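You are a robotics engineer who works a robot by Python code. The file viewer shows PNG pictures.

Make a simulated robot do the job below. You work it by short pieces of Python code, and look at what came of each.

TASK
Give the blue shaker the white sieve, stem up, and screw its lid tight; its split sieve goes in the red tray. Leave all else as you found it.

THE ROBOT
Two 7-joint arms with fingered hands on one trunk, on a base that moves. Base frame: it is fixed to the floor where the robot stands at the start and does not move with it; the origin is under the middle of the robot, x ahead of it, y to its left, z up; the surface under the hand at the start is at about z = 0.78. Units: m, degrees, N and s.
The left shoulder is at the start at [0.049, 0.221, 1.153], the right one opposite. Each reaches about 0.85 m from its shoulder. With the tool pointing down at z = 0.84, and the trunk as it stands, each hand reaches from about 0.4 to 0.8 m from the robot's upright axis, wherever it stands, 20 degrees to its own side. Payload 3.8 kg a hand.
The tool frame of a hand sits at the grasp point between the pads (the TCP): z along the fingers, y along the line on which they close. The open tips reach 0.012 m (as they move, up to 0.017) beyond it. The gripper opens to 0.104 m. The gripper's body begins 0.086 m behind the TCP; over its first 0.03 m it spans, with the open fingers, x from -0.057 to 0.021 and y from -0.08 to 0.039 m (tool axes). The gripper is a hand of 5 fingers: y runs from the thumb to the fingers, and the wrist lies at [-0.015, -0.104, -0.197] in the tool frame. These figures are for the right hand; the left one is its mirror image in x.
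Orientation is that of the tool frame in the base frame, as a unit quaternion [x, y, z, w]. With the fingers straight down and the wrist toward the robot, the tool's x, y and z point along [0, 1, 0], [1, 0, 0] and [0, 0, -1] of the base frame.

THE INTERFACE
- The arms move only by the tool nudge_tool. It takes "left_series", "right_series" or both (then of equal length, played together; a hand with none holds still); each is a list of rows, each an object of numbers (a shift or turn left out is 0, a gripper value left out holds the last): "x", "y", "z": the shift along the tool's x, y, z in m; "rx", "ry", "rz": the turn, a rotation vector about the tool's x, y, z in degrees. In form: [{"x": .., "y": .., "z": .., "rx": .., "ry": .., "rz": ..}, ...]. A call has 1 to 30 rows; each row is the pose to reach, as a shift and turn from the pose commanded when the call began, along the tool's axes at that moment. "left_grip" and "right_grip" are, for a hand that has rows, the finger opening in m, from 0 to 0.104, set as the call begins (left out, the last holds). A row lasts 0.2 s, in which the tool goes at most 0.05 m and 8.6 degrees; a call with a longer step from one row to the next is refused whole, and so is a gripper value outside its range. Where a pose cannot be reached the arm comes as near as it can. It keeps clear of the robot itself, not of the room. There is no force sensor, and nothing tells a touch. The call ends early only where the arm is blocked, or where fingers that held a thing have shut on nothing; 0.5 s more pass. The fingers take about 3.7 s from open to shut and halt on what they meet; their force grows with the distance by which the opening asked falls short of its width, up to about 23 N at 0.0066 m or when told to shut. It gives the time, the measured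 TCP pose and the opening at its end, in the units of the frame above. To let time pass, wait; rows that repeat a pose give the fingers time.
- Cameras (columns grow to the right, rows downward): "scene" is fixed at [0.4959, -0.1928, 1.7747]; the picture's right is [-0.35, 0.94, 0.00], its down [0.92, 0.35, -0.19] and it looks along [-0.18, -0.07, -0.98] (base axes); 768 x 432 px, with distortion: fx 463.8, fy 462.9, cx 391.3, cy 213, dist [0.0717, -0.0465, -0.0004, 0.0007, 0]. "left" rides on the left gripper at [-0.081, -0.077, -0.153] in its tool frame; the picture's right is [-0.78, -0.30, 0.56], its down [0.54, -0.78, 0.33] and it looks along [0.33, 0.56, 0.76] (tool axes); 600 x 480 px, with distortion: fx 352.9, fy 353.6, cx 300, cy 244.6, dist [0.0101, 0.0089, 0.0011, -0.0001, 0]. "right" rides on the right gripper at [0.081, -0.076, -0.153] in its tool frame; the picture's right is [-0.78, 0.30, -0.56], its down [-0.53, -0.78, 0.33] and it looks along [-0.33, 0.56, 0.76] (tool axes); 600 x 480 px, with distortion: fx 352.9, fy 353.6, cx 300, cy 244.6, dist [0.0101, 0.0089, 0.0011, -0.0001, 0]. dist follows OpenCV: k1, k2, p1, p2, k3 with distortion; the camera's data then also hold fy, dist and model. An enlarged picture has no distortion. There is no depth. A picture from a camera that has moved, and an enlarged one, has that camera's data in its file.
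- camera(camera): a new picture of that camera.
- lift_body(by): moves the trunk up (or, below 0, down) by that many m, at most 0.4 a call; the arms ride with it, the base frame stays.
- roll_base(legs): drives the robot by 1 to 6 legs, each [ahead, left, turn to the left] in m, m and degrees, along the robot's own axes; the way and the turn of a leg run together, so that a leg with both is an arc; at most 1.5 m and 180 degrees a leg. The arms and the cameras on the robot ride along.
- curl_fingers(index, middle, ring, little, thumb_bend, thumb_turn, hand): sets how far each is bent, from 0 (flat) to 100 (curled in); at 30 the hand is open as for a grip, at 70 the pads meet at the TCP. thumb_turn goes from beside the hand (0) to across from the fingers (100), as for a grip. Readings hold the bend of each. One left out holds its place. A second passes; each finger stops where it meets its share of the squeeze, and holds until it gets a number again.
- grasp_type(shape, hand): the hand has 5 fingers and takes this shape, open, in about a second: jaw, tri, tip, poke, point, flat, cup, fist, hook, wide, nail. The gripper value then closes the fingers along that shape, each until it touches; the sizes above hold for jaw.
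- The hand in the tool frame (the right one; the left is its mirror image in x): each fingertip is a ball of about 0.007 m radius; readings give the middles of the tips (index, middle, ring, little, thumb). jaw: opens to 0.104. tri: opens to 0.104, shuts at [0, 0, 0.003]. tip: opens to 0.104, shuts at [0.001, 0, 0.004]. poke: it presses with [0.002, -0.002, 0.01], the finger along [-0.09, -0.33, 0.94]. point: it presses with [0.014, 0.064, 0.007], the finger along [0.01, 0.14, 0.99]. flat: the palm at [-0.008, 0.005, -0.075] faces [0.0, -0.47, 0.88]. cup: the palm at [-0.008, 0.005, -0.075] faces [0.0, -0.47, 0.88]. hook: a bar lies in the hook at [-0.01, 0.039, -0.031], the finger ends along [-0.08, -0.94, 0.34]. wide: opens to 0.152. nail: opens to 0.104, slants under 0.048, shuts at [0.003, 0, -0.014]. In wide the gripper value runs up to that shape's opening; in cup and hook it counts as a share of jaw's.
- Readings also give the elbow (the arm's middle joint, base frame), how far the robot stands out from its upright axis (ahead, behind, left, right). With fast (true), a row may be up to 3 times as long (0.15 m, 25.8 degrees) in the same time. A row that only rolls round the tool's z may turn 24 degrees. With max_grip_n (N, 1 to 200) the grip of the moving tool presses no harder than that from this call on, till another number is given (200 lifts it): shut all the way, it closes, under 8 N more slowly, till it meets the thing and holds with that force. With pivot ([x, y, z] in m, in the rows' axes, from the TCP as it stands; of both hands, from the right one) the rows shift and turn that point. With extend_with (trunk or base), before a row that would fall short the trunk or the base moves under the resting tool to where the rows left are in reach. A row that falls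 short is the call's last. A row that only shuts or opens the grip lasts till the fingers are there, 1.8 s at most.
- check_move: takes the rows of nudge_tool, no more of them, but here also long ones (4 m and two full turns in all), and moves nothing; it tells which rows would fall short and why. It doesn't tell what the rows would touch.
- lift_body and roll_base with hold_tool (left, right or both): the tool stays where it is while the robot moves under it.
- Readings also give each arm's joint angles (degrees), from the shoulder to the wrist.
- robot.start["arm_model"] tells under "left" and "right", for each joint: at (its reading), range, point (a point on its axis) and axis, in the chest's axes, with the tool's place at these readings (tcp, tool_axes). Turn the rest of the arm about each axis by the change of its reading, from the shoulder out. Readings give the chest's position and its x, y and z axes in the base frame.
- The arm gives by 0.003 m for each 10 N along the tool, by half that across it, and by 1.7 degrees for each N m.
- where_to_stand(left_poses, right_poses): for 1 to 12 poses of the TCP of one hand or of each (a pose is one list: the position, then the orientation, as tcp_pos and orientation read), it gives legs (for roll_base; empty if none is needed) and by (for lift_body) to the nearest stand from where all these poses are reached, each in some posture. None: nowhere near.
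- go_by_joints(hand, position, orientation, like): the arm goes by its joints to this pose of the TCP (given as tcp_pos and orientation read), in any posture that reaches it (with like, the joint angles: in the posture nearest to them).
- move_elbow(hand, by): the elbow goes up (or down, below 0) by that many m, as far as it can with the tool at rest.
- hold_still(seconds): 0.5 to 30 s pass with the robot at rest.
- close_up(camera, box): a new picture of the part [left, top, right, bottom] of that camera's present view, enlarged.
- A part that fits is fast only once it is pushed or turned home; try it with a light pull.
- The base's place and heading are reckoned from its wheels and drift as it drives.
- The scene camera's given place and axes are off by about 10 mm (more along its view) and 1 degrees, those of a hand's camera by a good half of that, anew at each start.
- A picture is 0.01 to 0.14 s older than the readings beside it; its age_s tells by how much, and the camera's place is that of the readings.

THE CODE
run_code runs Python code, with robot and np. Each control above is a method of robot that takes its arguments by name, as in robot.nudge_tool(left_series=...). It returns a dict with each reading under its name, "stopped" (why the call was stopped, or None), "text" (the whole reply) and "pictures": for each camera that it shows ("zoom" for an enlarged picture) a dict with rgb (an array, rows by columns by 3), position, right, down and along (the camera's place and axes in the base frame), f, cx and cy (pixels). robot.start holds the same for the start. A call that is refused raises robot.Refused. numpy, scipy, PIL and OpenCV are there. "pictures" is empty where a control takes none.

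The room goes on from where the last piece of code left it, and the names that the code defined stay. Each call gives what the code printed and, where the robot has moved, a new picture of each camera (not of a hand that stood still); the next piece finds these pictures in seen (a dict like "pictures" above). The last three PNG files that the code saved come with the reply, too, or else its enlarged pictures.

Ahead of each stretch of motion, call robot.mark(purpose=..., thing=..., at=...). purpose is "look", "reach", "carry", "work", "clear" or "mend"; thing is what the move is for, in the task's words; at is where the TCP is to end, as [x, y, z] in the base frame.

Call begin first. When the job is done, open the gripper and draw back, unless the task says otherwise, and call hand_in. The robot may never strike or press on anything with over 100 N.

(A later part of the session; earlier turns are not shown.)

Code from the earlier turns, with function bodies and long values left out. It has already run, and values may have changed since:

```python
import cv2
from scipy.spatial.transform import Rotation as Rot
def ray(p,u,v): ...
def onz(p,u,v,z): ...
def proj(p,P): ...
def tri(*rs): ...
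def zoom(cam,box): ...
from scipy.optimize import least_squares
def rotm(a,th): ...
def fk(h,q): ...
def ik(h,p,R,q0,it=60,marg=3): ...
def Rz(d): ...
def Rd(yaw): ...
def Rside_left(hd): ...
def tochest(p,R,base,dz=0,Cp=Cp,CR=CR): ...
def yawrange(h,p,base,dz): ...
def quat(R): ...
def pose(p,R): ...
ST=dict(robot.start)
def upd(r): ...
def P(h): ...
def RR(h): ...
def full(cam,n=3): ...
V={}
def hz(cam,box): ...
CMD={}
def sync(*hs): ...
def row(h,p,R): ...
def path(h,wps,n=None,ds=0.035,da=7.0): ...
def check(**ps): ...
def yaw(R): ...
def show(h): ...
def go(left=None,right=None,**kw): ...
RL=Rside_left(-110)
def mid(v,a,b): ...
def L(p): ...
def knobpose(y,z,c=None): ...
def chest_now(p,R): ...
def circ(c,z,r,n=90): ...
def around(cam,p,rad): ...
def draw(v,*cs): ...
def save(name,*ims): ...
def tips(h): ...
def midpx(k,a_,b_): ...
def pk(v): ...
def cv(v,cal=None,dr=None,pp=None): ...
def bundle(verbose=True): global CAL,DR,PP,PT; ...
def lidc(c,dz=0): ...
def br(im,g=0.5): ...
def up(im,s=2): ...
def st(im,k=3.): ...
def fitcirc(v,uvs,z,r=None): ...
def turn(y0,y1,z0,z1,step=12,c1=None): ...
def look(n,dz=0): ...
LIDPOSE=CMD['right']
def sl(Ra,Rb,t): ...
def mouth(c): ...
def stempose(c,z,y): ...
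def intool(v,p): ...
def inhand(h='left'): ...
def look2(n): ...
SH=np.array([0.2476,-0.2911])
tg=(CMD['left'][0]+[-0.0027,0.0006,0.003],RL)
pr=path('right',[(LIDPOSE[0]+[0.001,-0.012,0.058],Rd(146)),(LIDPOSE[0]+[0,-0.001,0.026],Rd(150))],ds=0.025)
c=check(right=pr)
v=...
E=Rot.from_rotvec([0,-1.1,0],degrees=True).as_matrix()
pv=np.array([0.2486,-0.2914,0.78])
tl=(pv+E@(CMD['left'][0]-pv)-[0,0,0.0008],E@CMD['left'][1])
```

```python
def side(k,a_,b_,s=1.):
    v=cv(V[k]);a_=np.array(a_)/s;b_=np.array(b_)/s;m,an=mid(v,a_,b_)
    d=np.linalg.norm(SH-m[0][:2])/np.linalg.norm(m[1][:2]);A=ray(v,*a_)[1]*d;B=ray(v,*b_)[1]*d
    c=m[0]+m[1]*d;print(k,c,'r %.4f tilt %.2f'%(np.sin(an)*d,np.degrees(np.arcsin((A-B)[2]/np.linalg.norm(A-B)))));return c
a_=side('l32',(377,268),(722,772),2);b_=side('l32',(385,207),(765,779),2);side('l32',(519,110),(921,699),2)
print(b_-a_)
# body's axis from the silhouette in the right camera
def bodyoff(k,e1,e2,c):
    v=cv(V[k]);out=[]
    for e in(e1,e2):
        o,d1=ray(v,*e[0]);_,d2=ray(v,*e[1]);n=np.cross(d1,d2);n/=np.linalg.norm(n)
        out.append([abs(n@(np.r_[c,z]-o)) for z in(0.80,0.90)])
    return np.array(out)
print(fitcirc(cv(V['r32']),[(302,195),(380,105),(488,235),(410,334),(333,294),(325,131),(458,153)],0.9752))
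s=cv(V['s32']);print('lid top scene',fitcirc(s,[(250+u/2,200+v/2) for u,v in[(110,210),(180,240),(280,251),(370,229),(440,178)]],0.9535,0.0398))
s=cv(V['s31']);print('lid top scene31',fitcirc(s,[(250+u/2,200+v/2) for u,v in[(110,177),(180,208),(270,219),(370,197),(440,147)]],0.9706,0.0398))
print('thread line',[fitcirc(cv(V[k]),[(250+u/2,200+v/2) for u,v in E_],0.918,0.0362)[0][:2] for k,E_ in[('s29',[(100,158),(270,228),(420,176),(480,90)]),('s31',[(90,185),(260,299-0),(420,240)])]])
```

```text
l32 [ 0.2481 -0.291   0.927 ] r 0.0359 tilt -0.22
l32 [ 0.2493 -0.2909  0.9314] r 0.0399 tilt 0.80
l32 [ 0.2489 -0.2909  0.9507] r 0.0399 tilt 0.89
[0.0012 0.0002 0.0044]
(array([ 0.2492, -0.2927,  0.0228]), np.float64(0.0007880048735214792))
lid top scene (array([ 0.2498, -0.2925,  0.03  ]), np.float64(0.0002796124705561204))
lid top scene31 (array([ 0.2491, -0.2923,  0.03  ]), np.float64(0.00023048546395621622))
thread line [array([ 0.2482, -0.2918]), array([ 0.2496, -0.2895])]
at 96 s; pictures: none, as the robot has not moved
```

```python
p0=CMD['right'][0]+[-0.0011,0.0006,0];R0=CMD['right'][1]
r=go(right=[(p0-[0,0,d],R0) for d in(0.002,0.007,0.011,0.0145)])
V['l33']=around('left',[*SH,0.93],0.07)
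KO=np.array([0.0008,-0.0016,0]);z0=CMD['right'][0][2];print(z0)
robot.mark(purpose='work',thing='lid of the blue shaker',at=[*L(SH),0.949])
if (P('right')-CMD['right'][0])[2]<0.004:
    r=go(right=turn(150,60,z0,z0-0.001,13))
show('left')
look(34,0.005)
save('q.png',st(V['l33']['rgb'],2),st(V['l34']['rgb'],2))
```

```text
t 97.8 stopped None chest [-0.0921, -0.0531, 1.1566] []
right pos [ 0.2482 -0.2895  0.9552] err mm [0.8 0.4 1.2] rot err [-0.11  0.2  -0.25] yaw 149.7 w 0.0416 
  q [106.2, 34.0, -101.1, 90.0, 130.8, -99.6, -113.9] elbow [0.0623, -0.4946, 1.1852] 
  bend [54.0, 55.0, 100.0, 100.0, 55.0, 100.0] tips [[0.0087, 0.027, 0.0041], [-0.0089, 0.0271, 0.0039], [-0.0244, -0.0042, -0.0664], [-0.0372, -0.0056, -0.0701], [-0.0001, -0.0322, 0.0031]]
0.9540170794118613
t 99.6 stopped None chest [-0.0918, -0.053, 1.158] []
right pos [ 0.2509 -0.2912  0.9544] err mm [ 1.  -0.8  1.4] rot err [0.2  0.3  0.09] yaw 60.1 w 0.0395 
  q [115.4, 62.0, -109.9, 119.8, 114.5, -49.6, -32.5] elbow [-0.0647, -0.5536, 1.1906] 
  bend [55.0, 55.0, 100.0, 100.0, 55.0, 100.0] tips [[0.0097, 0.027, 0.004], [-0.0089, 0.0271, 0.0039], [-0.0244, -0.0042, -0.0664], [-0.0372, -0.0056, -0.0701], [-0.0002, -0.0306, 0.003]]
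left pos [ 0.2436 -0.2925  0.8753] err mm [ 1.7 -0.6 -0.8] rot err [ 0.41  0.1  -0.03] yaw -20.0 w 0.0638 
  q [5.4, 21.5, -40.5, 109.0, 87.6, -9.7, 16.2] elbow [0.0622, 0.2221, 0.8746] 
  bend [40.0, 44.0, 44.0, 45.0, 52.0, 100.0] tips [[-0.0058, 0.0438, 0.0062], [0.0107, 0.0411, 0.0039], [0.0267, 0.0413, -0.0002], [0.0425, 0.0415, -0.0116], [-0.0004, -0.0346, 0.0036]]
at 100 s; pictures: scene, right, o.png, q.png
```

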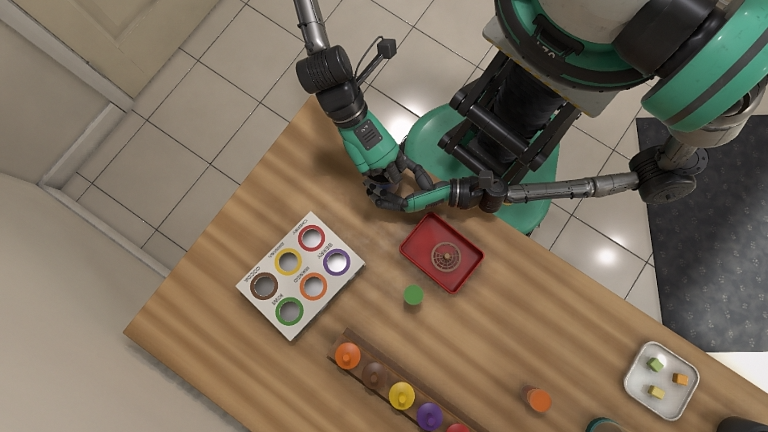

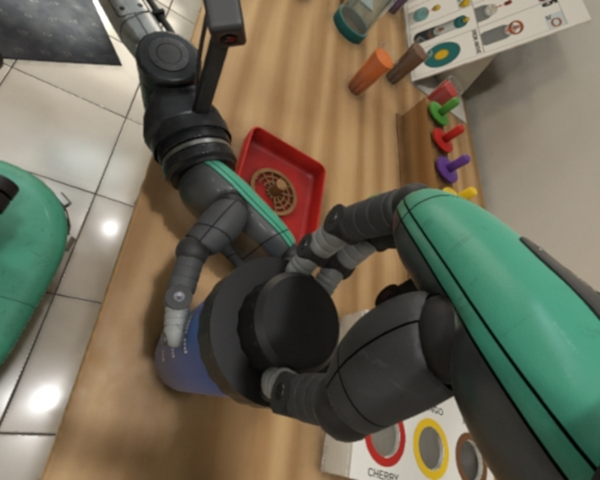

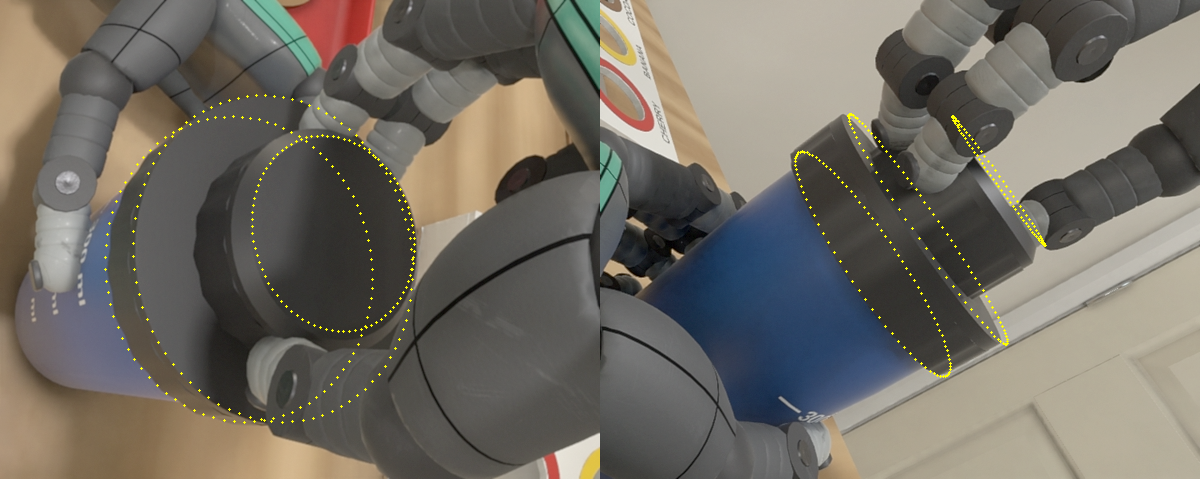

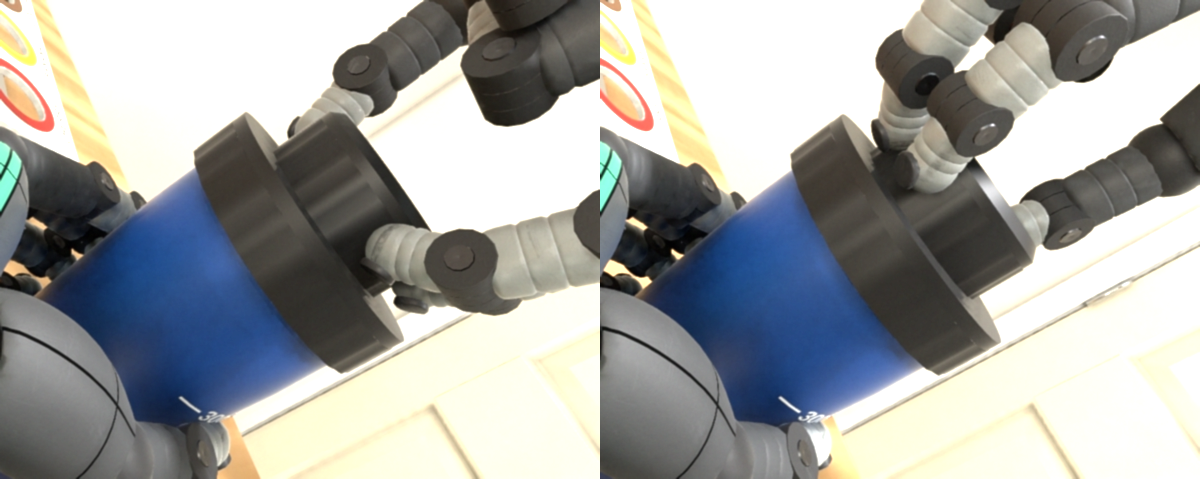

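```python
r=go(right=turn(60,-70,z0-0.001,z0-0.0025,15))
look(35,0.003)
r=go(right=[CMD['right']],right_grip=0.070)
KC=(CMD['right'][0]+CMD['right'][1]@KO)[:2];print(KC)
KO=np.array([0.0007,-0.0005,0])
r=go(right=turn(-70,150,z0-0.002,z0-0.002,20,c1=KC+[0,0.0003]))
look(36,0.003)
save('q.png',st(V['l35']['rgb'],2),st(V['l36']['rgb'],2))
```

```text
t 101.9 stopped None chest [-0.0916, -0.0525, 1.1583] []
right pos [ 0.2476 -0.2934  0.9536] err mm [-0.6 -0.3  2.1] rot err [ 0.49 -0.15 -0.08] yaw -70.1 w 0.0392 
  q [120.1, 32.7, -110.7, 125.8, 76.9, -100.4, 139.4] elbow [0.0532, -0.4856, 1.244] 
  bend [55.0, 56.0, 100.0, 100.0, 55.0, 100.0] tips [[0.0098, 0.0266, 0.0036], [-0.0089, 0.0261, 0.0042], [-0.0244, -0.0042, -0.0664], [-0.0372, -0.0056, -0.0701], [-0.0001, -0.0324, 0.002]]
t 103.6 stopped None chest [-0.0914, -0.053, 1.1582] []
right pos [ 0.2494 -0.2954  0.9521] err mm [ 1.2 -2.3  0.6] rot err [0.07 0.25 0.04] yaw -70.0 w 0.0693 
  q [120.0, 32.3, -111.0, 125.6, 76.7, -100.7, 139.4] elbow [0.0524, -0.4839, 1.241] 
  bend [43.0, 43.0, 96.0, 96.0, 43.0, 99.0] tips [[0.0083, 0.0422, 0.0045], [-0.0077, 0.0422, 0.0044], [-0.0254, -0.0077, -0.0576], [-0.0365, -0.0086, -0.0615], [-0.0004, -0.0432, 0.0026]]
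[ 0.2484 -0.2914]
t 106.3 stopped None chest [-0.0915, -0.0527, 1.1585] []
right pos [ 0.2486 -0.292   0.9511] err mm [ 0.3 -1.8 -0.9] rot err [0.34 0.33 0.36] yaw 150.4 w 0.0695 
  q [105.8, 33.9, -101.6, 89.6, 130.6, -99.5, -115.0] elbow [0.0612, -0.4953, 1.1863] 
  bend [43.0, 43.0, 95.0, 96.0, 43.0, 99.0] tips [[0.0083, 0.0423, 0.0035], [-0.0077, 0.0422, 0.0044], [-0.0257, -0.0068, -0.0554], [-0.0365, -0.0086, -0.0615], [-0.0004, -0.0432, 0.0026]]
at 106 s; pictures: scene, right, o.png, q.png
```

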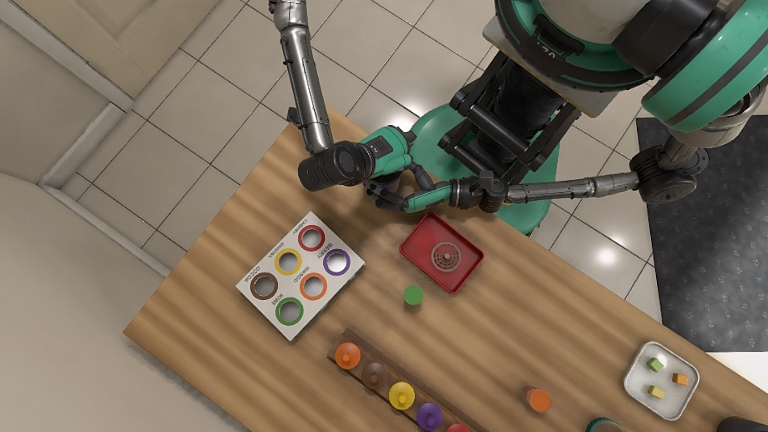

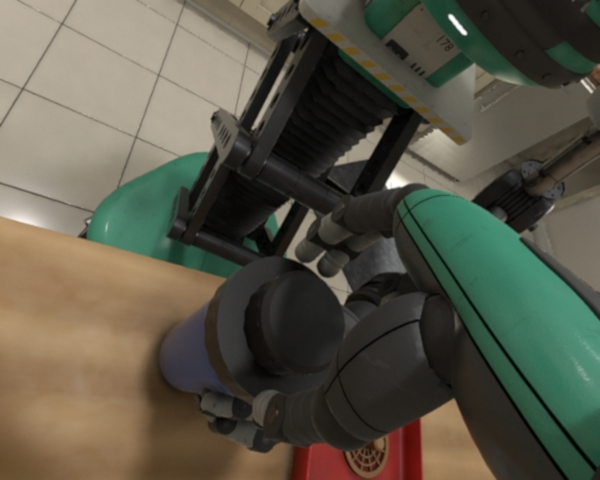

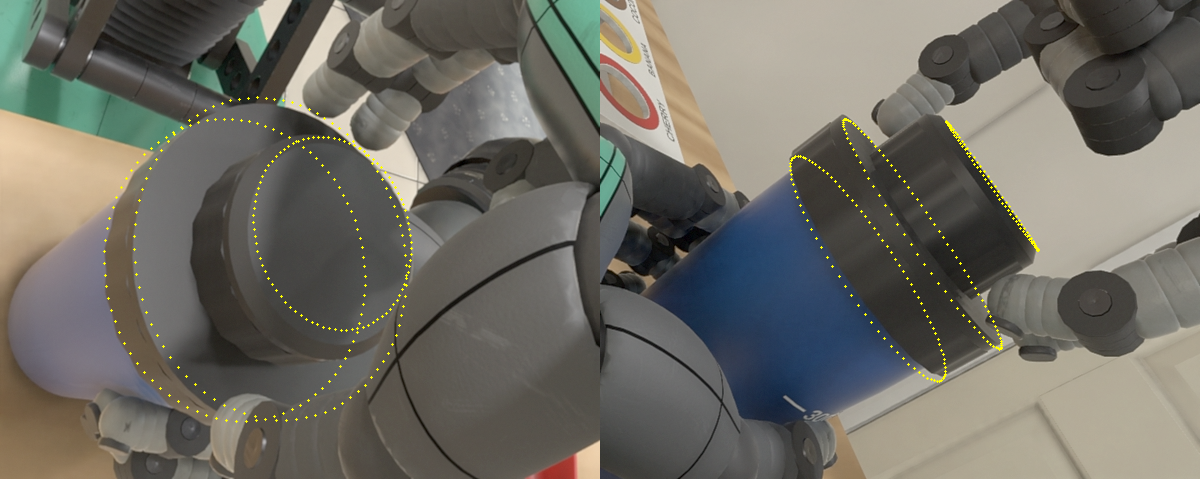

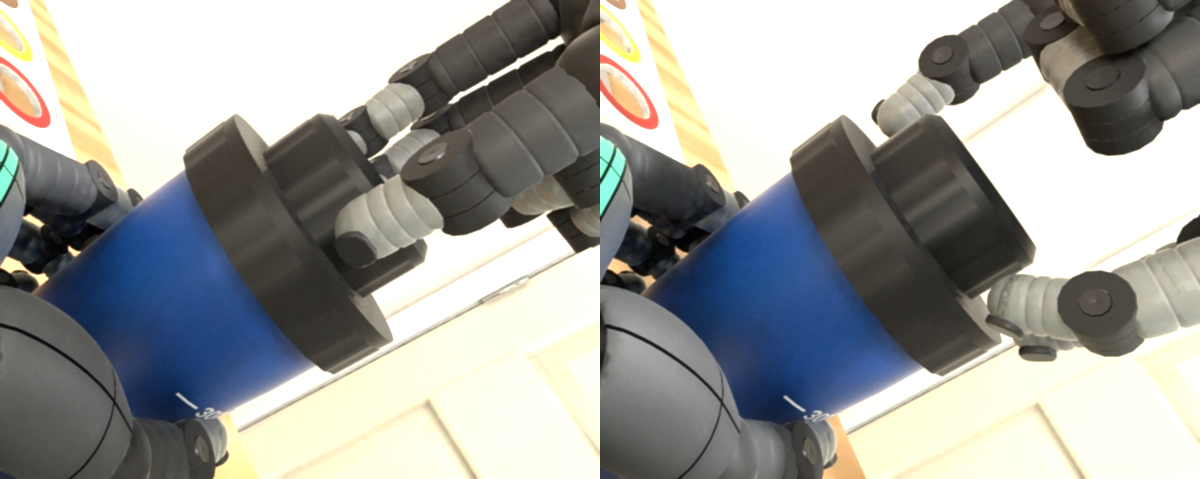

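```python
def oncyl(v,uv,c,r):
    o,d=ray(v,*uv);oc=o[:2]-c;A=d[:2]@d[:2];B=oc@d[:2];C=oc@oc-r*r;D=B*B-A*C
    return None if D<0 else o+d*(-B-np.sqrt(D))/A
from scipy.ndimage import map_coordinates
def lidh(k):
    v=cv(V[k]);im=cv2.GaussianBlur(v['rgb'].astype(float),(0,0),0.8)
    u=(v['position'][:2]-SH);u/=np.linalg.norm(u);t=np.array([-u[1],u[0]])
    def samp(Pts):
        uv=proj(v,Pts);return np.array([map_coordinates(im[...,i],[uv[:,1],uv[:,0]],order=1) for i in range(3)]).T
    # lateral centre from the lid's silhouette
    ss=np.arange(-0.048,0.048,0.0001);g=samp(np.c_[SH+ss[:,None]*t,np.full(len(ss),0.927)]).mean(1)
    dk=ss[g<(g[:20].mean()+np.median(g))/2];c=SH+t*(dk[0]+dk[-1])/2
    zs=np.arange(0.905,0.93,0.0001);out=[]
    for an in np.radians(np.arange(-65,-14,5)):
        p=c+0.040*(np.cos(an)*u+np.sin(an)*-t);s=samp(np.c_[np.tile(p,(len(zs),1)),zs]);b=s[:,2]-s[:,0]
        out.append(zs[np.argmin(np.convolve(np.gradient(b),np.ones(7),'same'))])
    zs=np.arange(0.872,0.897,0.0001);best=[]
    for an in np.radians(np.arange(-65,-14,1.)):
        p=c+0.035*(np.cos(an)*u+np.sin(an)*-t);s=samp(np.c_[np.tile(p,(len(zs),1)),zs])[:,0]
        if s.max()-np.median(s)>35: best.append((np.degrees(an),zs[s.argmax()]))
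    best=np.array(best);m=best[-6:-1]
    print(k,'centre',c,'lid bottom %.4f mark %.4f  diff mm %.2f  mark end at %.0f deg'%(np.median(out),np.median(m[:,1]),1000*(np.median(out)-np.median(m[:,1])),best[-1,0]))
for k in('l4','l5','l6','l7','l8','l9','l11','l12','l33','l34','l35','l36'):
    try: lidh(k)
    except Exception as e: print(k,e)
```

```text
l4 centre [ 0.2464 -0.2912] lid bottom 0.9165 mark 0.8835  diff mm 33.00  mark end at -40 deg
l5 centre [ 0.2493 -0.2909] lid bottom 0.9158 mark 0.8821  diff mm 33.70  mark end at -43 deg
l6 centre [ 0.248  -0.2911] lid bottom 0.9174 mark 0.8827  diff mm 34.70  mark end at -42 deg
l7 centre [ 0.2467 -0.2912] lid bottom 0.9185 mark 0.8826  diff mm 35.90  mark end at -40 deg
l8 centre [ 0.2479 -0.2911] lid bottom 0.9192 mark 0.8830  diff mm 36.20  mark end at -42 deg
l9 centre [ 0.248  -0.2911] lid bottom 0.9203 mark 0.8821  diff mm 38.20  mark end at -42 deg
l11 centre [ 0.2488 -0.291 ] lid bottom 0.9210 mark 0.8828  diff mm 38.20  mark end at -42 deg
l12 centre [ 0.2494 -0.2909] lid bottom 0.9245 mark 0.8828  diff mm 41.70  mark end at -43 deg
l33 centre [ 0.2491 -0.2909] lid bottom 0.9209 mark 0.8819  diff mm 39.00  mark end at -34 deg
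l34 centre [ 0.2478 -0.2911] lid bottom 0.9199 mark 0.8821  diff mm 37.80  mark end at -32 deg
l35 centre [ 0.2495 -0.2909] lid bottom 0.9182 mark 0.8818  diff mm 36.40  mark end at -33 deg
l36 centre [ 0.248 -0.291] lid bottom 0.9198 mark 0.8835  diff mm 36.30  mark end at -15 deg
at 106 s; pictures: none, as the robot has not moved
```

```python
r=go(right=[CMD['right']],right_grip=0.0)
assert 0.036<ST['right_width']<0.046
KO=np.array([0.001,-0.0005,0])
r=go(right=turn(150,-50,z0-0.002,z0-0.0044,15,c1=[0.2482,-0.2912]))
look(37,0.001);lidh('l37')
r=go(right=[CMD['right']],right_grip=0.070)
r=go(right=turn(-50,110,z0-0.0044,z0-0.0046,20))
look(38,0.001);lidh('l38')
save('q.png',st(V['l37']['rgb'],2),st(V['l38']['rgb'],2))
```

```text
t 108.0 stopped None chest [-0.0915, -0.053, 1.1585] []
right pos [ 0.2487 -0.2924  0.9512] err mm [ 0.4 -2.2 -0.8] rot err [ 0.14  0.21 -0.1 ] yaw 149.9 w 0.0418 
  q [105.9, 33.9, -101.6, 89.6, 130.5, -99.4, -114.6] elbow [0.0633, -0.4935, 1.1818] 
  bend [53.0, 54.0, 98.0, 99.0, 55.0, 100.0] tips [[0.0084, 0.0289, 0.0041], [-0.0081, 0.0289, 0.0042], [-0.0243, -0.0075, -0.0598], [-0.0366, -0.0076, -0.0659], [0.0003, -0.0297, 0.0036]]
t 111.3 stopped None chest [-0.0913, -0.0531, 1.1578] []
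right pos [ 0.2493 -0.2914  0.949 ] err mm [ 1.5  0.8 -0.6] rot err [0.22 0.08 0.13] yaw -49.9 w 0.0399 
  q [122.8, 38.8, -113.6, 132.7, 67.9, -90.9, 123.2] elbow [0.0273, -0.5062, 1.2458] 
  bend [54.0, 54.0, 100.0, 100.0, 55.0, 100.0] tips [[0.0087, 0.0275, 0.0041], [-0.0089, 0.0281, 0.0043], [-0.0243, -0.0044, -0.0658], [-0.0377, -0.0056, -0.0705], [0.0003, -0.0297, 0.0036]]
l37 centre [ 0.2481 -0.291 ] lid bottom 0.9174 mark 0.8833  diff mm 34.10  mark end at -33 deg
t 113.0 stopped None chest [-0.0917, -0.0535, 1.1578] []
right pos [ 0.2488 -0.2931  0.9495] err mm [ 1.  -0.9 -0.1] rot err [-0.11 -0.04  0.24] yaw -49.8 w 0.0699 
  q [122.9, 38.7, -113.8, 132.8, 67.6, -91.0, 123.2] elbow [0.0268, -0.5031, 1.245] 
  bend [43.0, 43.0, 95.0, 97.0, 43.0, 99.0] tips [[0.0091, 0.0419, 0.0038], [-0.0079, 0.0423, 0.0044], [-0.0247, -0.0072, -0.0556], [-0.037, -0.0079, -0.0619], [-0.0004, -0.043, 0.0026]]
t 115.1 stopped None chest [-0.0913, -0.0533, 1.1578] []
right pos [ 0.2502 -0.293   0.9495] err mm [ 1.2 -2.6  0.1] rot err [ 0.13 -0.09  0.04] yaw 110.0 w 0.0699 
  q [105.8, 47.6, -100.9, 100.2, 131.7, -78.2, -84.3] elbow [0.0057, -0.5347, 1.1765] 
  bend [43.0, 43.0, 95.0, 96.0, 43.0, 99.0] tips [[0.0091, 0.0419, 0.0038], [-0.0095, 0.0422, 0.0035], [-0.025, -0.0069, -0.055], [-0.0366, -0.0089, -0.0621], [-0.0004, -0.043, 0.0026]]
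l38 centre [ 0.2481 -0.291 ] lid bottom 0.9176 mark 0.8836  diff mm 34.00  mark end at -15 deg
at 115 s; pictures: scene, right, o.png, q.png
```

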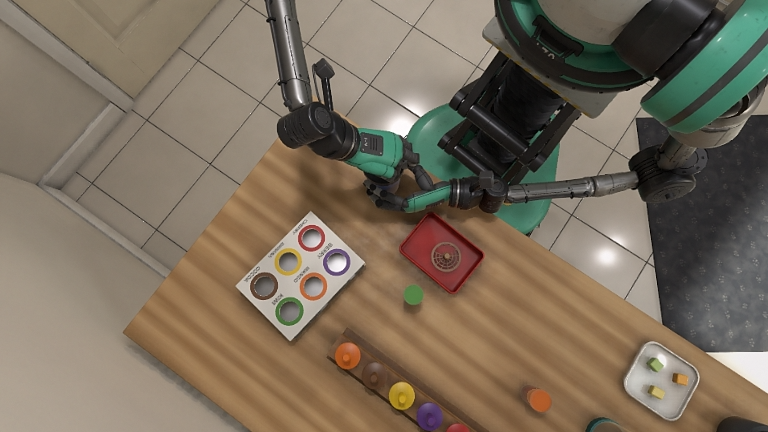

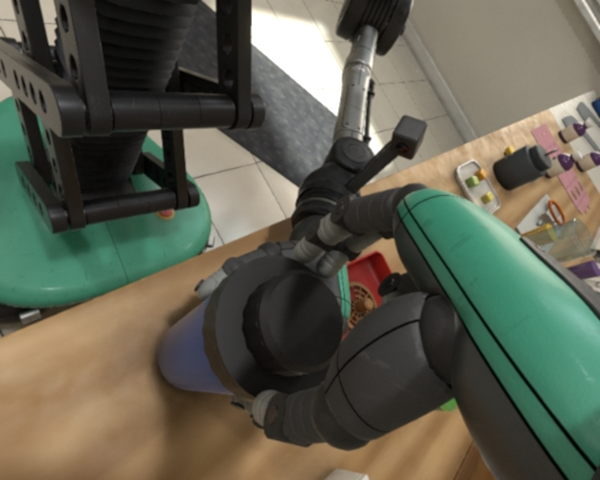

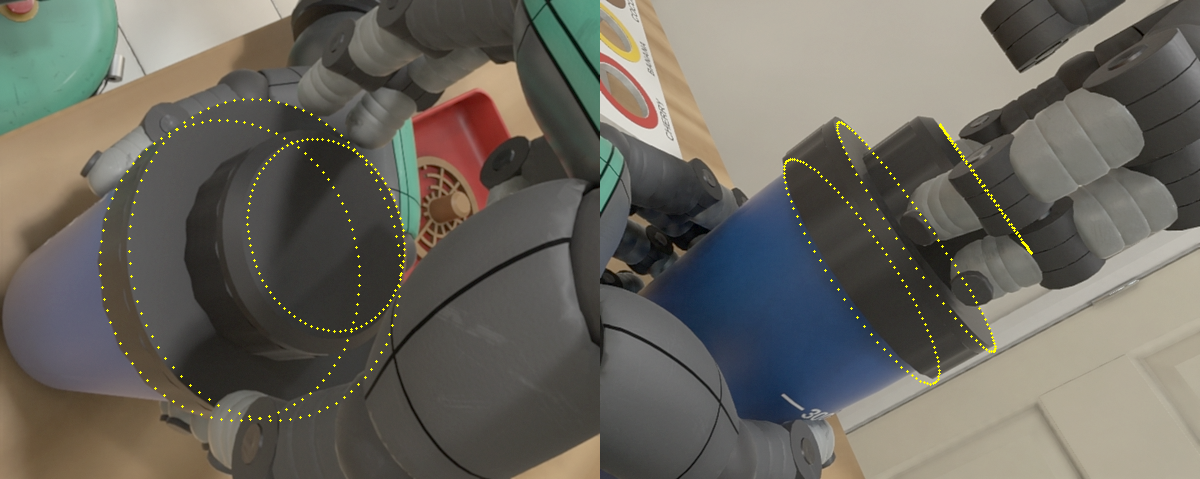

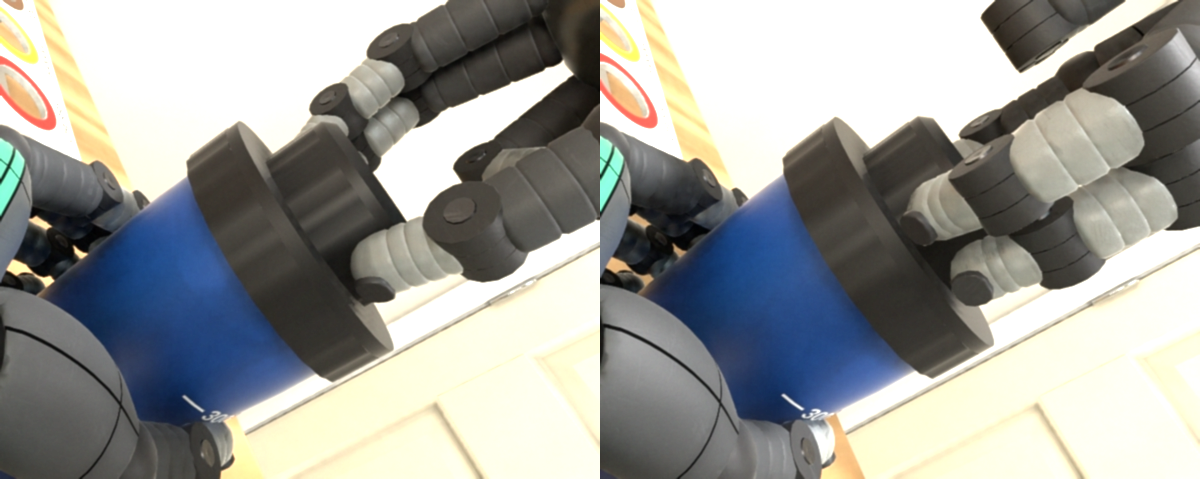

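```python
r=go(right=[(CMD['right'][0]+[-0.0006,0.0012,0],CMD['right'][1])]*7,right_grip=0.0)
look(39);lidh('l39')
zz=CMD['right'][0][2]
r=go(right=turn(110,50,zz,zz-0.0007,10,c1=[0.2478,-0.2906]))
show('left')
look(40);lidh('l40')
save('p.png',st(V['r39']['rgb']),st(V['r40']['rgb']))
save('q.png',st(V['l39']['rgb'],2),st(V['l40']['rgb'],2))
```

```text
t 117.1 stopped None chest [-0.0917, -0.0536, 1.1578] []
right pos [ 0.2496 -0.2917  0.9477] err mm [ 1.2 -2.5 -1.7] rot err [ 0.11  0.02 -0.19] yaw 109.8 w 0.0406 
  q [105.8, 47.4, -100.9, 100.3, 131.6, -78.0, -83.8] elbow [0.0043, -0.5319, 1.1797] 
  bend [54.0, 54.0, 99.0, 100.0, 55.0, 100.0] tips [[0.0089, 0.0287, 0.0043], [-0.0083, 0.0274, 0.0044], [-0.0252, -0.007, -0.0607], [-0.0365, -0.0071, -0.0674], [0.0003, -0.0294, 0.0032]]
l39 centre [ 0.2477 -0.2911] lid bottom 0.9181 mark 0.8840  diff mm 34.10  mark end at -15 deg
t 118.8 stopped None chest [-0.0929, -0.0536, 1.1589] []
right pos [ 0.249  -0.2924  0.9493] err mm [ 0.1 -1.5  0.6] rot err [ 0.47 -0.05  0.85] yaw 50.8 w 0.0373 
  q [116.2, 64.5, -111.6, 124.2, 105.2, -45.6, -18.2] elbow [-0.0799, -0.5636, 1.1871] 
  bend [55.0, 54.0, 100.0, 100.0, 58.0, 100.0] tips [[0.0111, 0.0271, 0.0044], [-0.0088, 0.028, 0.004], [-0.0249, -0.0053, -0.0659], [-0.0365, -0.0067, -0.0696], [-0.0077, -0.0287, 0.0016]]
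left pos [ 0.2422 -0.2932  0.876 ] err mm [ 0.3 -1.3 -0.1] rot err [ 0.28  0.3  -1.25] yaw -21.3 w 0.0647 
  q [5.4, 21.2, -40.0, 108.9, 89.0, -11.2, 14.9] elbow [0.0627, 0.2216, 0.8731] 
  bend [39.0, 44.0, 44.0, 45.0, 52.0, 100.0] tips [[-0.0059, 0.0457, 0.006], [0.0117, 0.0408, 0.0054], [0.028, 0.0409, -0.0007], [0.0425, 0.0415, -0.0116], [0.001, -0.0346, 0.0034]]
l40 centre [ 0.2476 -0.2911] lid bottom 0.9175 mark 0.8835  diff mm 34.00  mark end at -15 deg
at 119 s; pictures: scene, right, o.png, p.png, q.png
```

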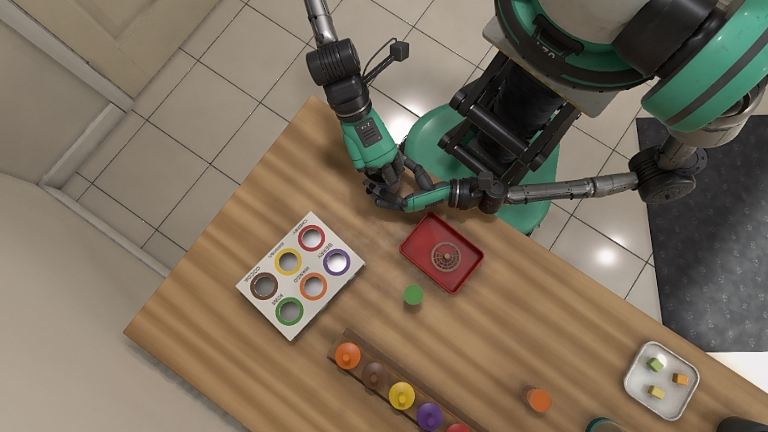

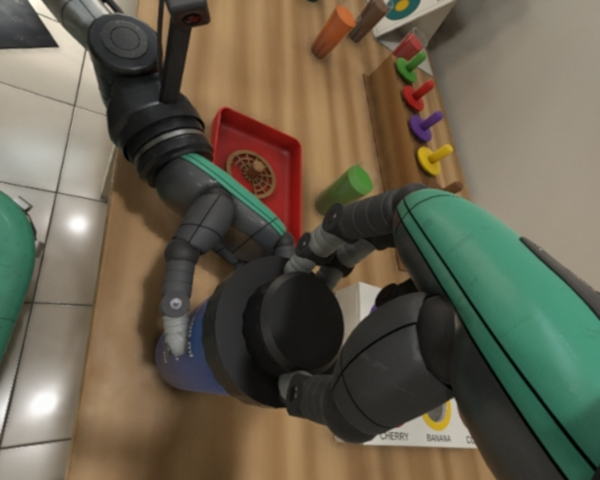

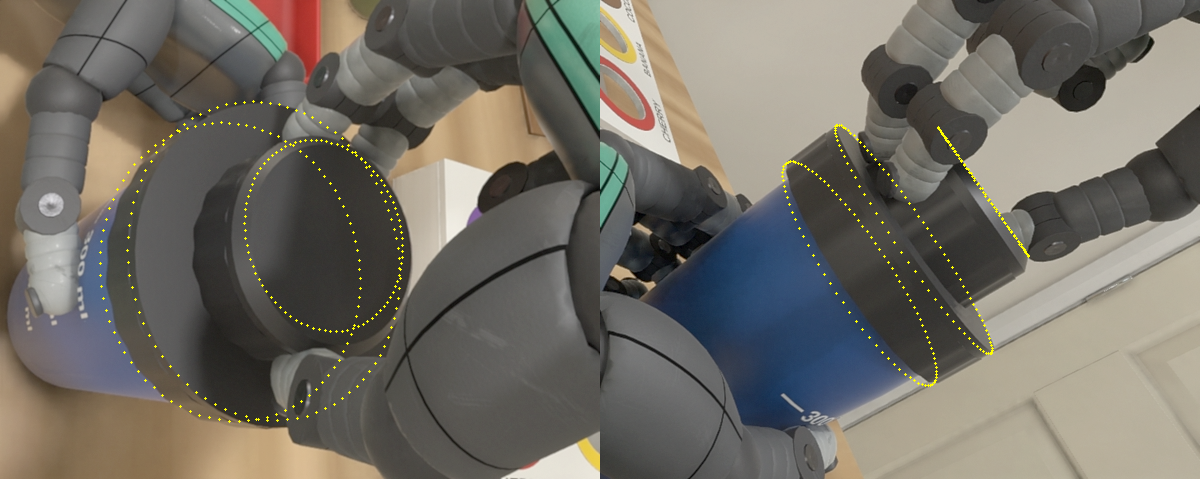

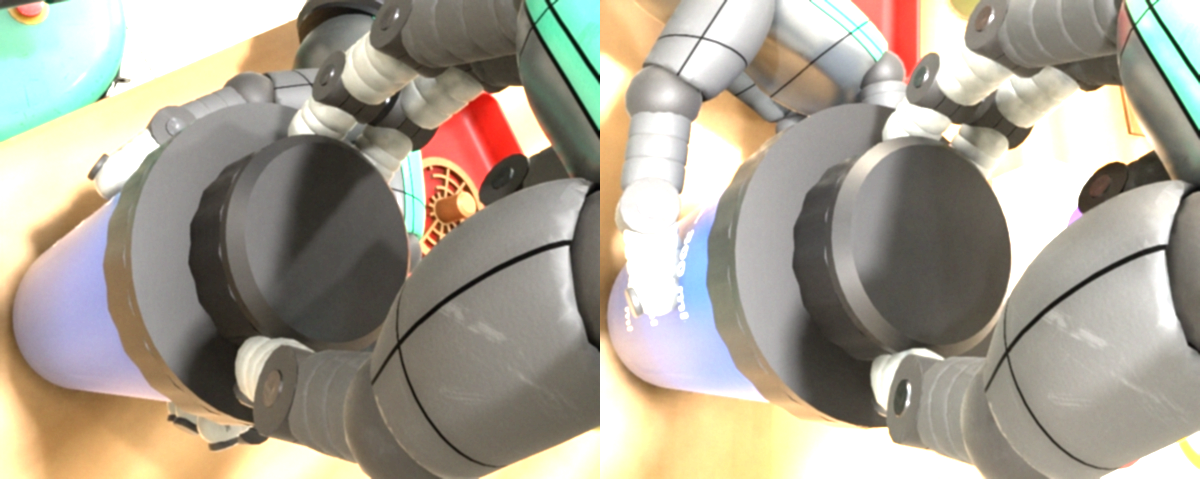

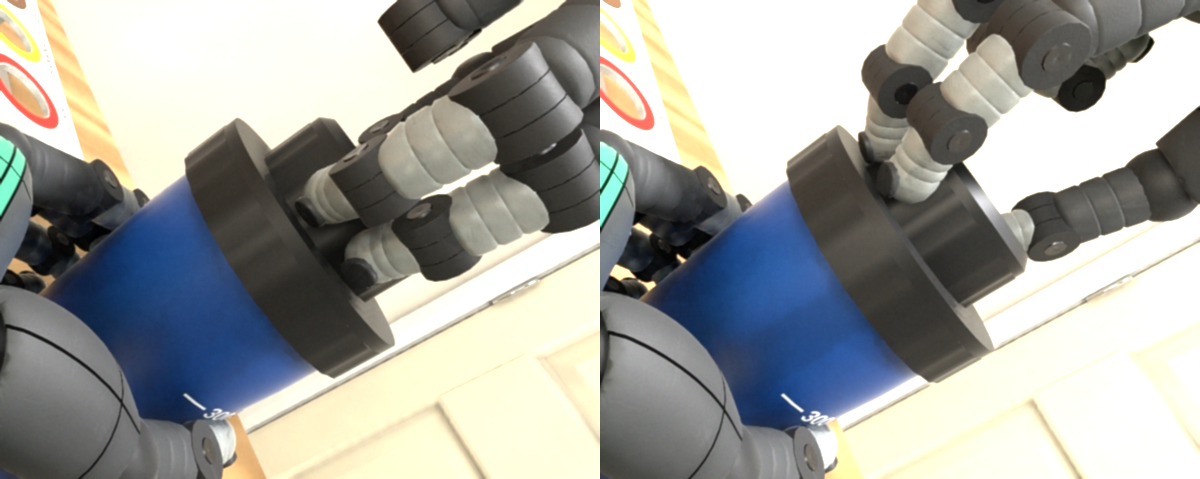

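```python
A0=around('left',[*SH,0.91],0.045);B0=around('right',[*SH,0.945],0.045)
zz=CMD['right'][0][2]
r=go(right=turn(50,39,zz,zz,4))
show('left')
A1=around('left',[*SH,0.91],0.045);B1=around('right',[*SH,0.945],0.045)
V['A0']=A0;V['A1']=A1
def unwrap(k,c):
    v=cv(V[k]);u=(v['position'][:2]-SH);a0=np.degrees(np.arctan2(u[1],u[0]));a0=97
    an=np.radians(a0+np.linspace(-70,70,840));zs=np.arange(0.938,0.868,-0.00033)
    Z,A=np.meshgrid(zs,an,indexing='ij');R=np.where(Z>0.91,0.040,0.0349)
    uv=proj(v,np.c_[(c[0]+R*np.cos(A)).ravel(),(c[1]+R*np.sin(A)).ravel(),Z.ravel()]).astype(np.float32)
    im=cv2.remap(v['rgb'],uv[:,0].reshape(Z.shape),uv[:,1].reshape(Z.shape),cv2.INTER_LINEAR)
    return st(im,3)
save('o.png',np.vstack([unwrap('l4',(0.2464,-0.2912)),unwrap('l39',(0.2477,-0.2911)),unwrap('A0',(0.2476,-0.2911)),unwrap('A1',(0.2476,-0.2911))]))
save('p.png',st(B0['rgb']),st(B1['rgb']));save('q.png',st(A0['rgb'],2.5),st(A1['rgb'],2.5))
```

```text
t 119.9 stopped None chest [-0.093, -0.0538, 1.159] []
right pos [ 0.2509 -0.2919  0.9496] err mm [ 2.1 -0.8  0.9] rot err [ 0.72 -0.35  1.05] yaw 40.0 w 0.038 
  q [118.0, 65.6, -113.2, 128.2, 93.8, -43.7, 0.6] elbow [-0.0853, -0.5625, 1.1931] 
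  bend [53.0, 55.0, 100.0, 100.0, 58.0, 100.0] tips [[0.009, 0.0284, 0.0037], [-0.0084, 0.027, 0.0038], [-0.0249, -0.0053, -0.0659], [-0.0365, -0.0067, -0.0696], [0.0002, -0.029, 0.0029]]
left pos [ 0.2412 -0.2936  0.876 ] err mm [-0.7 -1.7 -0.1] rot err [ 0.37  0.16 -1.38] yaw -21.4 w 0.0599 
  q [5.5, 21.1, -40.2, 108.8, 89.1, -11.4, 14.6] elbow [0.0612, 0.2147, 0.8736] 
  bend [42.0, 47.0, 47.0, 44.0, 52.0, 100.0] tips [[-0.0061, 0.0417, 0.0058], [0.0107, 0.0361, 0.0057], [0.0275, 0.0381, 0.0016], [0.0425, 0.0415, -0.0116], [0.0004, -0.0339, 0.0031]]
at 120 s; pictures: scene, right, left, o.png, p.png, q.png
```

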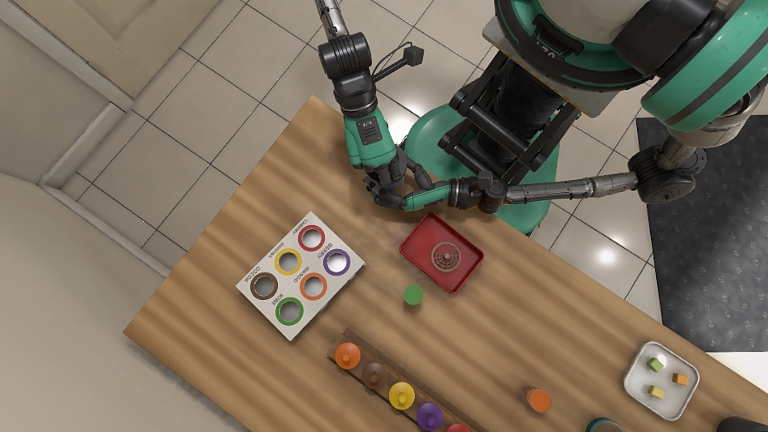

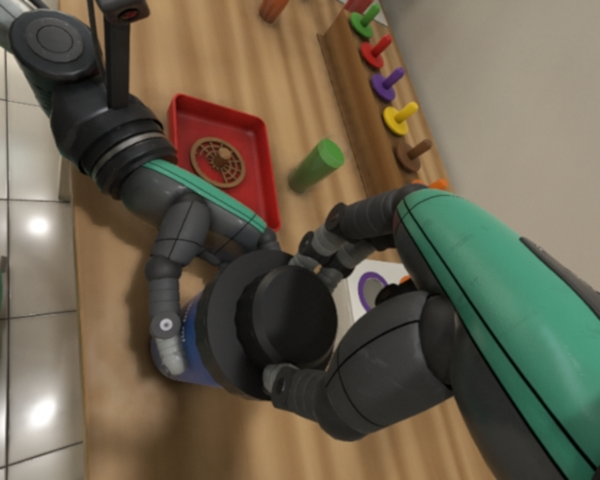

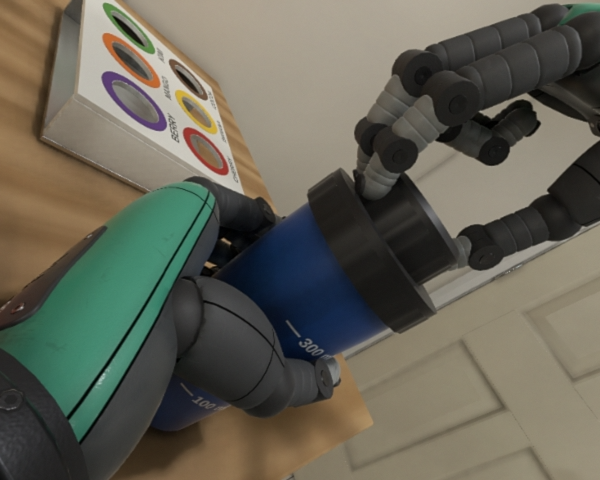

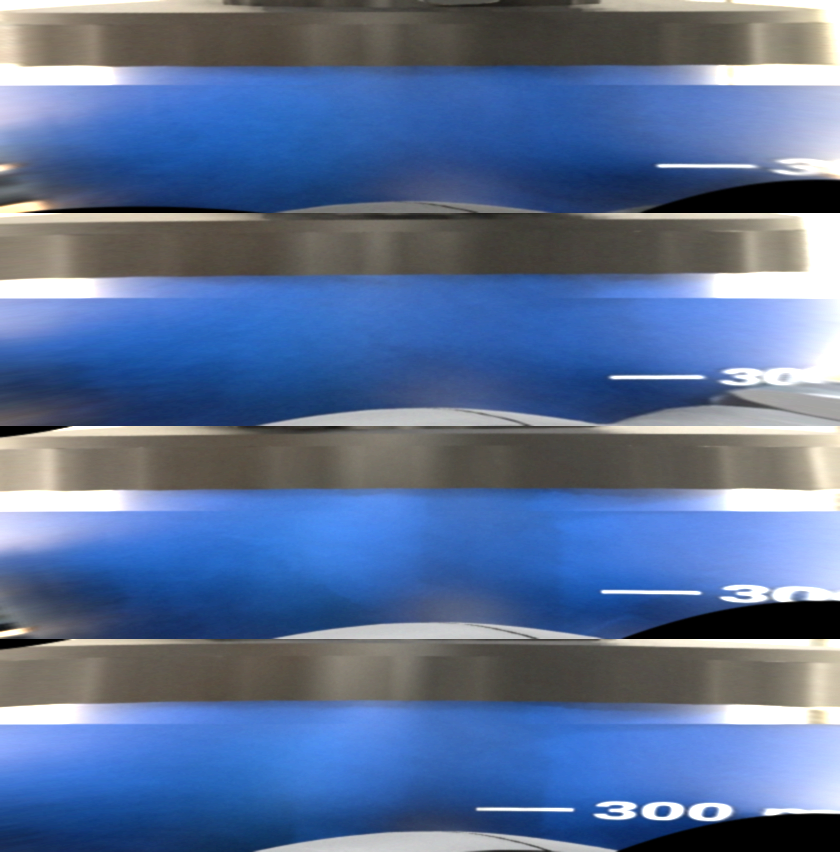

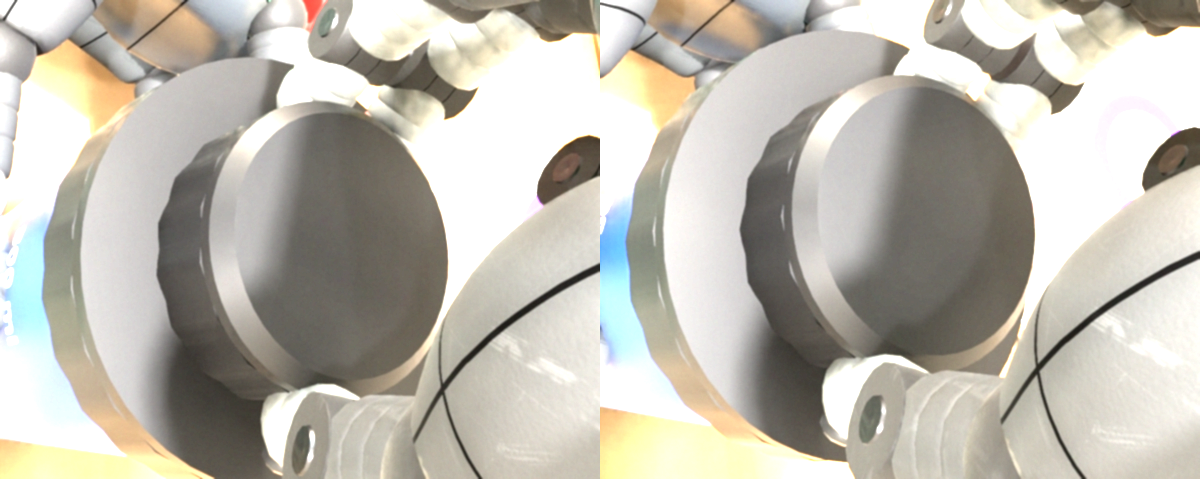

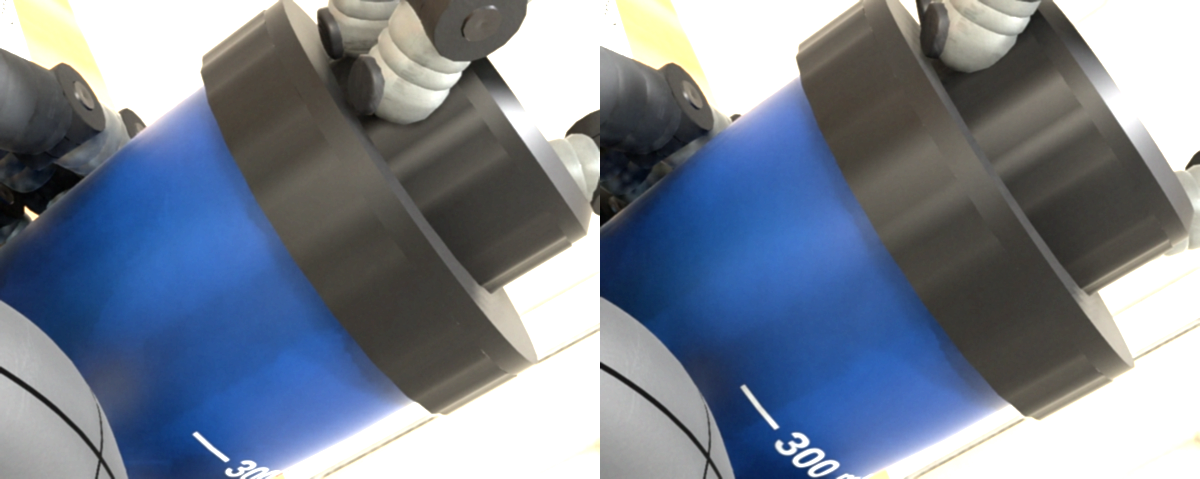

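```python
V['l41']=around('left',[*SH,0.93],0.06);V['r41']=around('right',[*SH,0.92],0.07)
def fitshaker(k,c0,dash0,plot=False):
    v=cv(V[k]);im=cv2.GaussianBlur(v['rgb'].astype(float),(0,0),0.7);H,W=im.shape[:2]
    def samp(uv): return np.array([map_coordinates(im[...,i],[uv[:,1],uv[:,0]],order=1) for i in range(3)]).T
    # x: centre xy at z .915, dz of body, tilt x,y, lid dz, dash angle
    def model(x):
        Rm=Rot.from_rotvec([x[3],x[4],0]).as_matrix();o=np.array([x[0],x[1],0.915+x[2]])
        cam=Rm.T@(v['position']-o);a0=np.arctan2(cam[1],cam[0]);D=np.hypot(*cam[:2]);Q=[];N=[];T=[]
        rb=lambda z:0.0355+(z-0.915)*0.025
        e=lambda a:np.array([np.cos(a),np.sin(a),0]);Z=np.array([0,0,1.])
        for s in(1,-1):
            for z in np.linspace(0.888,0.910,10):
                a=a0+s*np.arccos(rb(z)/D);Q.append(rb(z)*e(a)+(z-0.915)*Z);N.append(e(a));T.append('s')
        for a in a0+np.radians(np.linspace(-48,48,25)):
            Q.append(0.04*e(a)+(0.001+x[5])*Z);N.append(Z);T.append('b')
        for a in np.radians(x[6]+np.linspace(-5,5,10)):
            Q.append(0.0349*e(a)+(0.883-0.915)*Z);N.append(Z);T.append('d')
        return o+np.array(Q)@Rm.T,np.array(N)@Rm.T,T
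    x=np.array([*c0,0,0,0,0,dash0],float)
    for rng in(22,10,5,4):
        Q,N,T=model(x);uv=proj(v,Q);n=proj(v,Q+0.0005*N)-uv;n/=np.linalg.norm(n,axis=1)[:,None];obs=[]
        for p,nn,t in zip(uv,n,T):
            s=np.arange(-rng,rng,0.1);c=samp(p+s[:,None]*nn)
            g={'s':lambda:np.gradient(c[:,0]-c[:,2]),'b':lambda:np.gradient(c[:,0]-c[:,2]),'d':lambda:c[:,0]}[t]()
            g=np.convolve(g-np.median(g),np.hanning(25),'same');obs.append(p+s[g.argmax()]*nn)
        obs=np.array(obs);ok=(uv[:,0]>4)&(uv[:,0]<W-4)&(uv[:,1]>4)&(uv[:,1]<H-4)
        f=lambda y:np.r_[((proj(v,model(np.r_[y,x[6]])[0])-obs)*n).sum(1)[ok],y[3:5]/0.05]
        s=least_squares(f,x[:6],loss='soft_l1',f_scale=0.4,x_scale=0.001);x[:6]=s.x
    print(k,'c',x[:2],'dz %.2f tilt %.2f %.2f  lid dz mm %.2f  rms %.2f'%(x[2]*1e3,*np.degrees(x[3:5]),x[5]*1e3,np.sqrt(np.mean(s.fun**2))))
    return draw(V[k],model(x)[0])
ims={}
for k,c0,d0 in[('l3',(0.2468,-0.2915),145),('left3',(0.2468,-0.2915),145),('l4',(0.2464,-0.2912),145),('l5',(0.249,-0.290),145),('l6',(0.248,-0.291),145),('l8',(0.248,-0.291),145),('l11',(0.2488,-0.291),145),('l33',(0.249,-0.291),137),('l36',(0.248,-0.291),137),('l38',(0.248,-0.291),137),('l39',(0.2477,-0.291),137),('l40',(0.2476,-0.291),135),('A0',(0.2476,-0.291),135),('A1',(0.251,-0.286),123),('l41',(0.251,-0.286),123)]:
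    ims[k]=fitshaker(k,c0,d0)
save('o.png',br(ims['l3'],.7),br(ims['l41'],.7));save('p.png',br(V['r41']['rgb'],.7))
```

```text
l3 c [ 0.2464 -0.2887] dz 1.80 tilt -0.66 0.09  lid dz mm -0.04  rms 0.33
left3 c [ 0.2464 -0.2885] dz 1.97 tilt -0.89 0.12  lid dz mm 0.02  rms 0.36
l4 c [ 0.2461 -0.2895] dz 1.41 tilt -0.84 0.35  lid dz mm -0.06  rms 0.40
l5 c [ 0.2486 -0.2878] dz 0.76 tilt -1.06 1.21  lid dz mm 0.20  rms 0.34
l6 c [ 0.2475 -0.2884] dz 1.06 tilt -0.80 0.82  lid dz mm 1.17  rms 0.31
l8 c [ 0.2475 -0.2889] dz 0.96 tilt -0.14 0.95  lid dz mm 2.51  rms 0.27
l11 c [ 0.2483 -0.2884] dz 1.18 tilt -0.47 0.88  lid dz mm 4.52  rms 0.41
l33 c [ 0.2486 -0.288 ] dz 0.40 tilt 0.24 0.17  lid dz mm 5.07  rms 0.29
l36 c [ 0.2484 -0.2878] dz 1.81 tilt 0.04 0.49  lid dz mm 2.54  rms 0.32
l38 c [ 0.2486 -0.2871] dz 2.15 tilt -0.27 0.43  lid dz mm 0.48  rms 0.29
l39 c [ 0.2484 -0.2876] dz 2.23 tilt -0.04 0.35  lid dz mm 0.48  rms 0.29
l40 c [ 0.2472 -0.2888] dz 1.27 tilt 1.25 0.66  lid dz mm 0.00  rms 0.32
A0 c [ 0.2471 -0.2882] dz 1.63 tilt 1.10 0.62  lid dz mm -0.10  rms 0.48
A1 c [ 0.2474 -0.2832] dz 2.34 tilt 2.84 -0.64  lid dz mm -0.23  rms 0.80
l41 c [ 0.2475 -0.2835] dz 2.05 tilt 3.03 -0.59  lid dz mm -0.15  rms 0.97
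at 120 s; pictures: o.png, p.png
```

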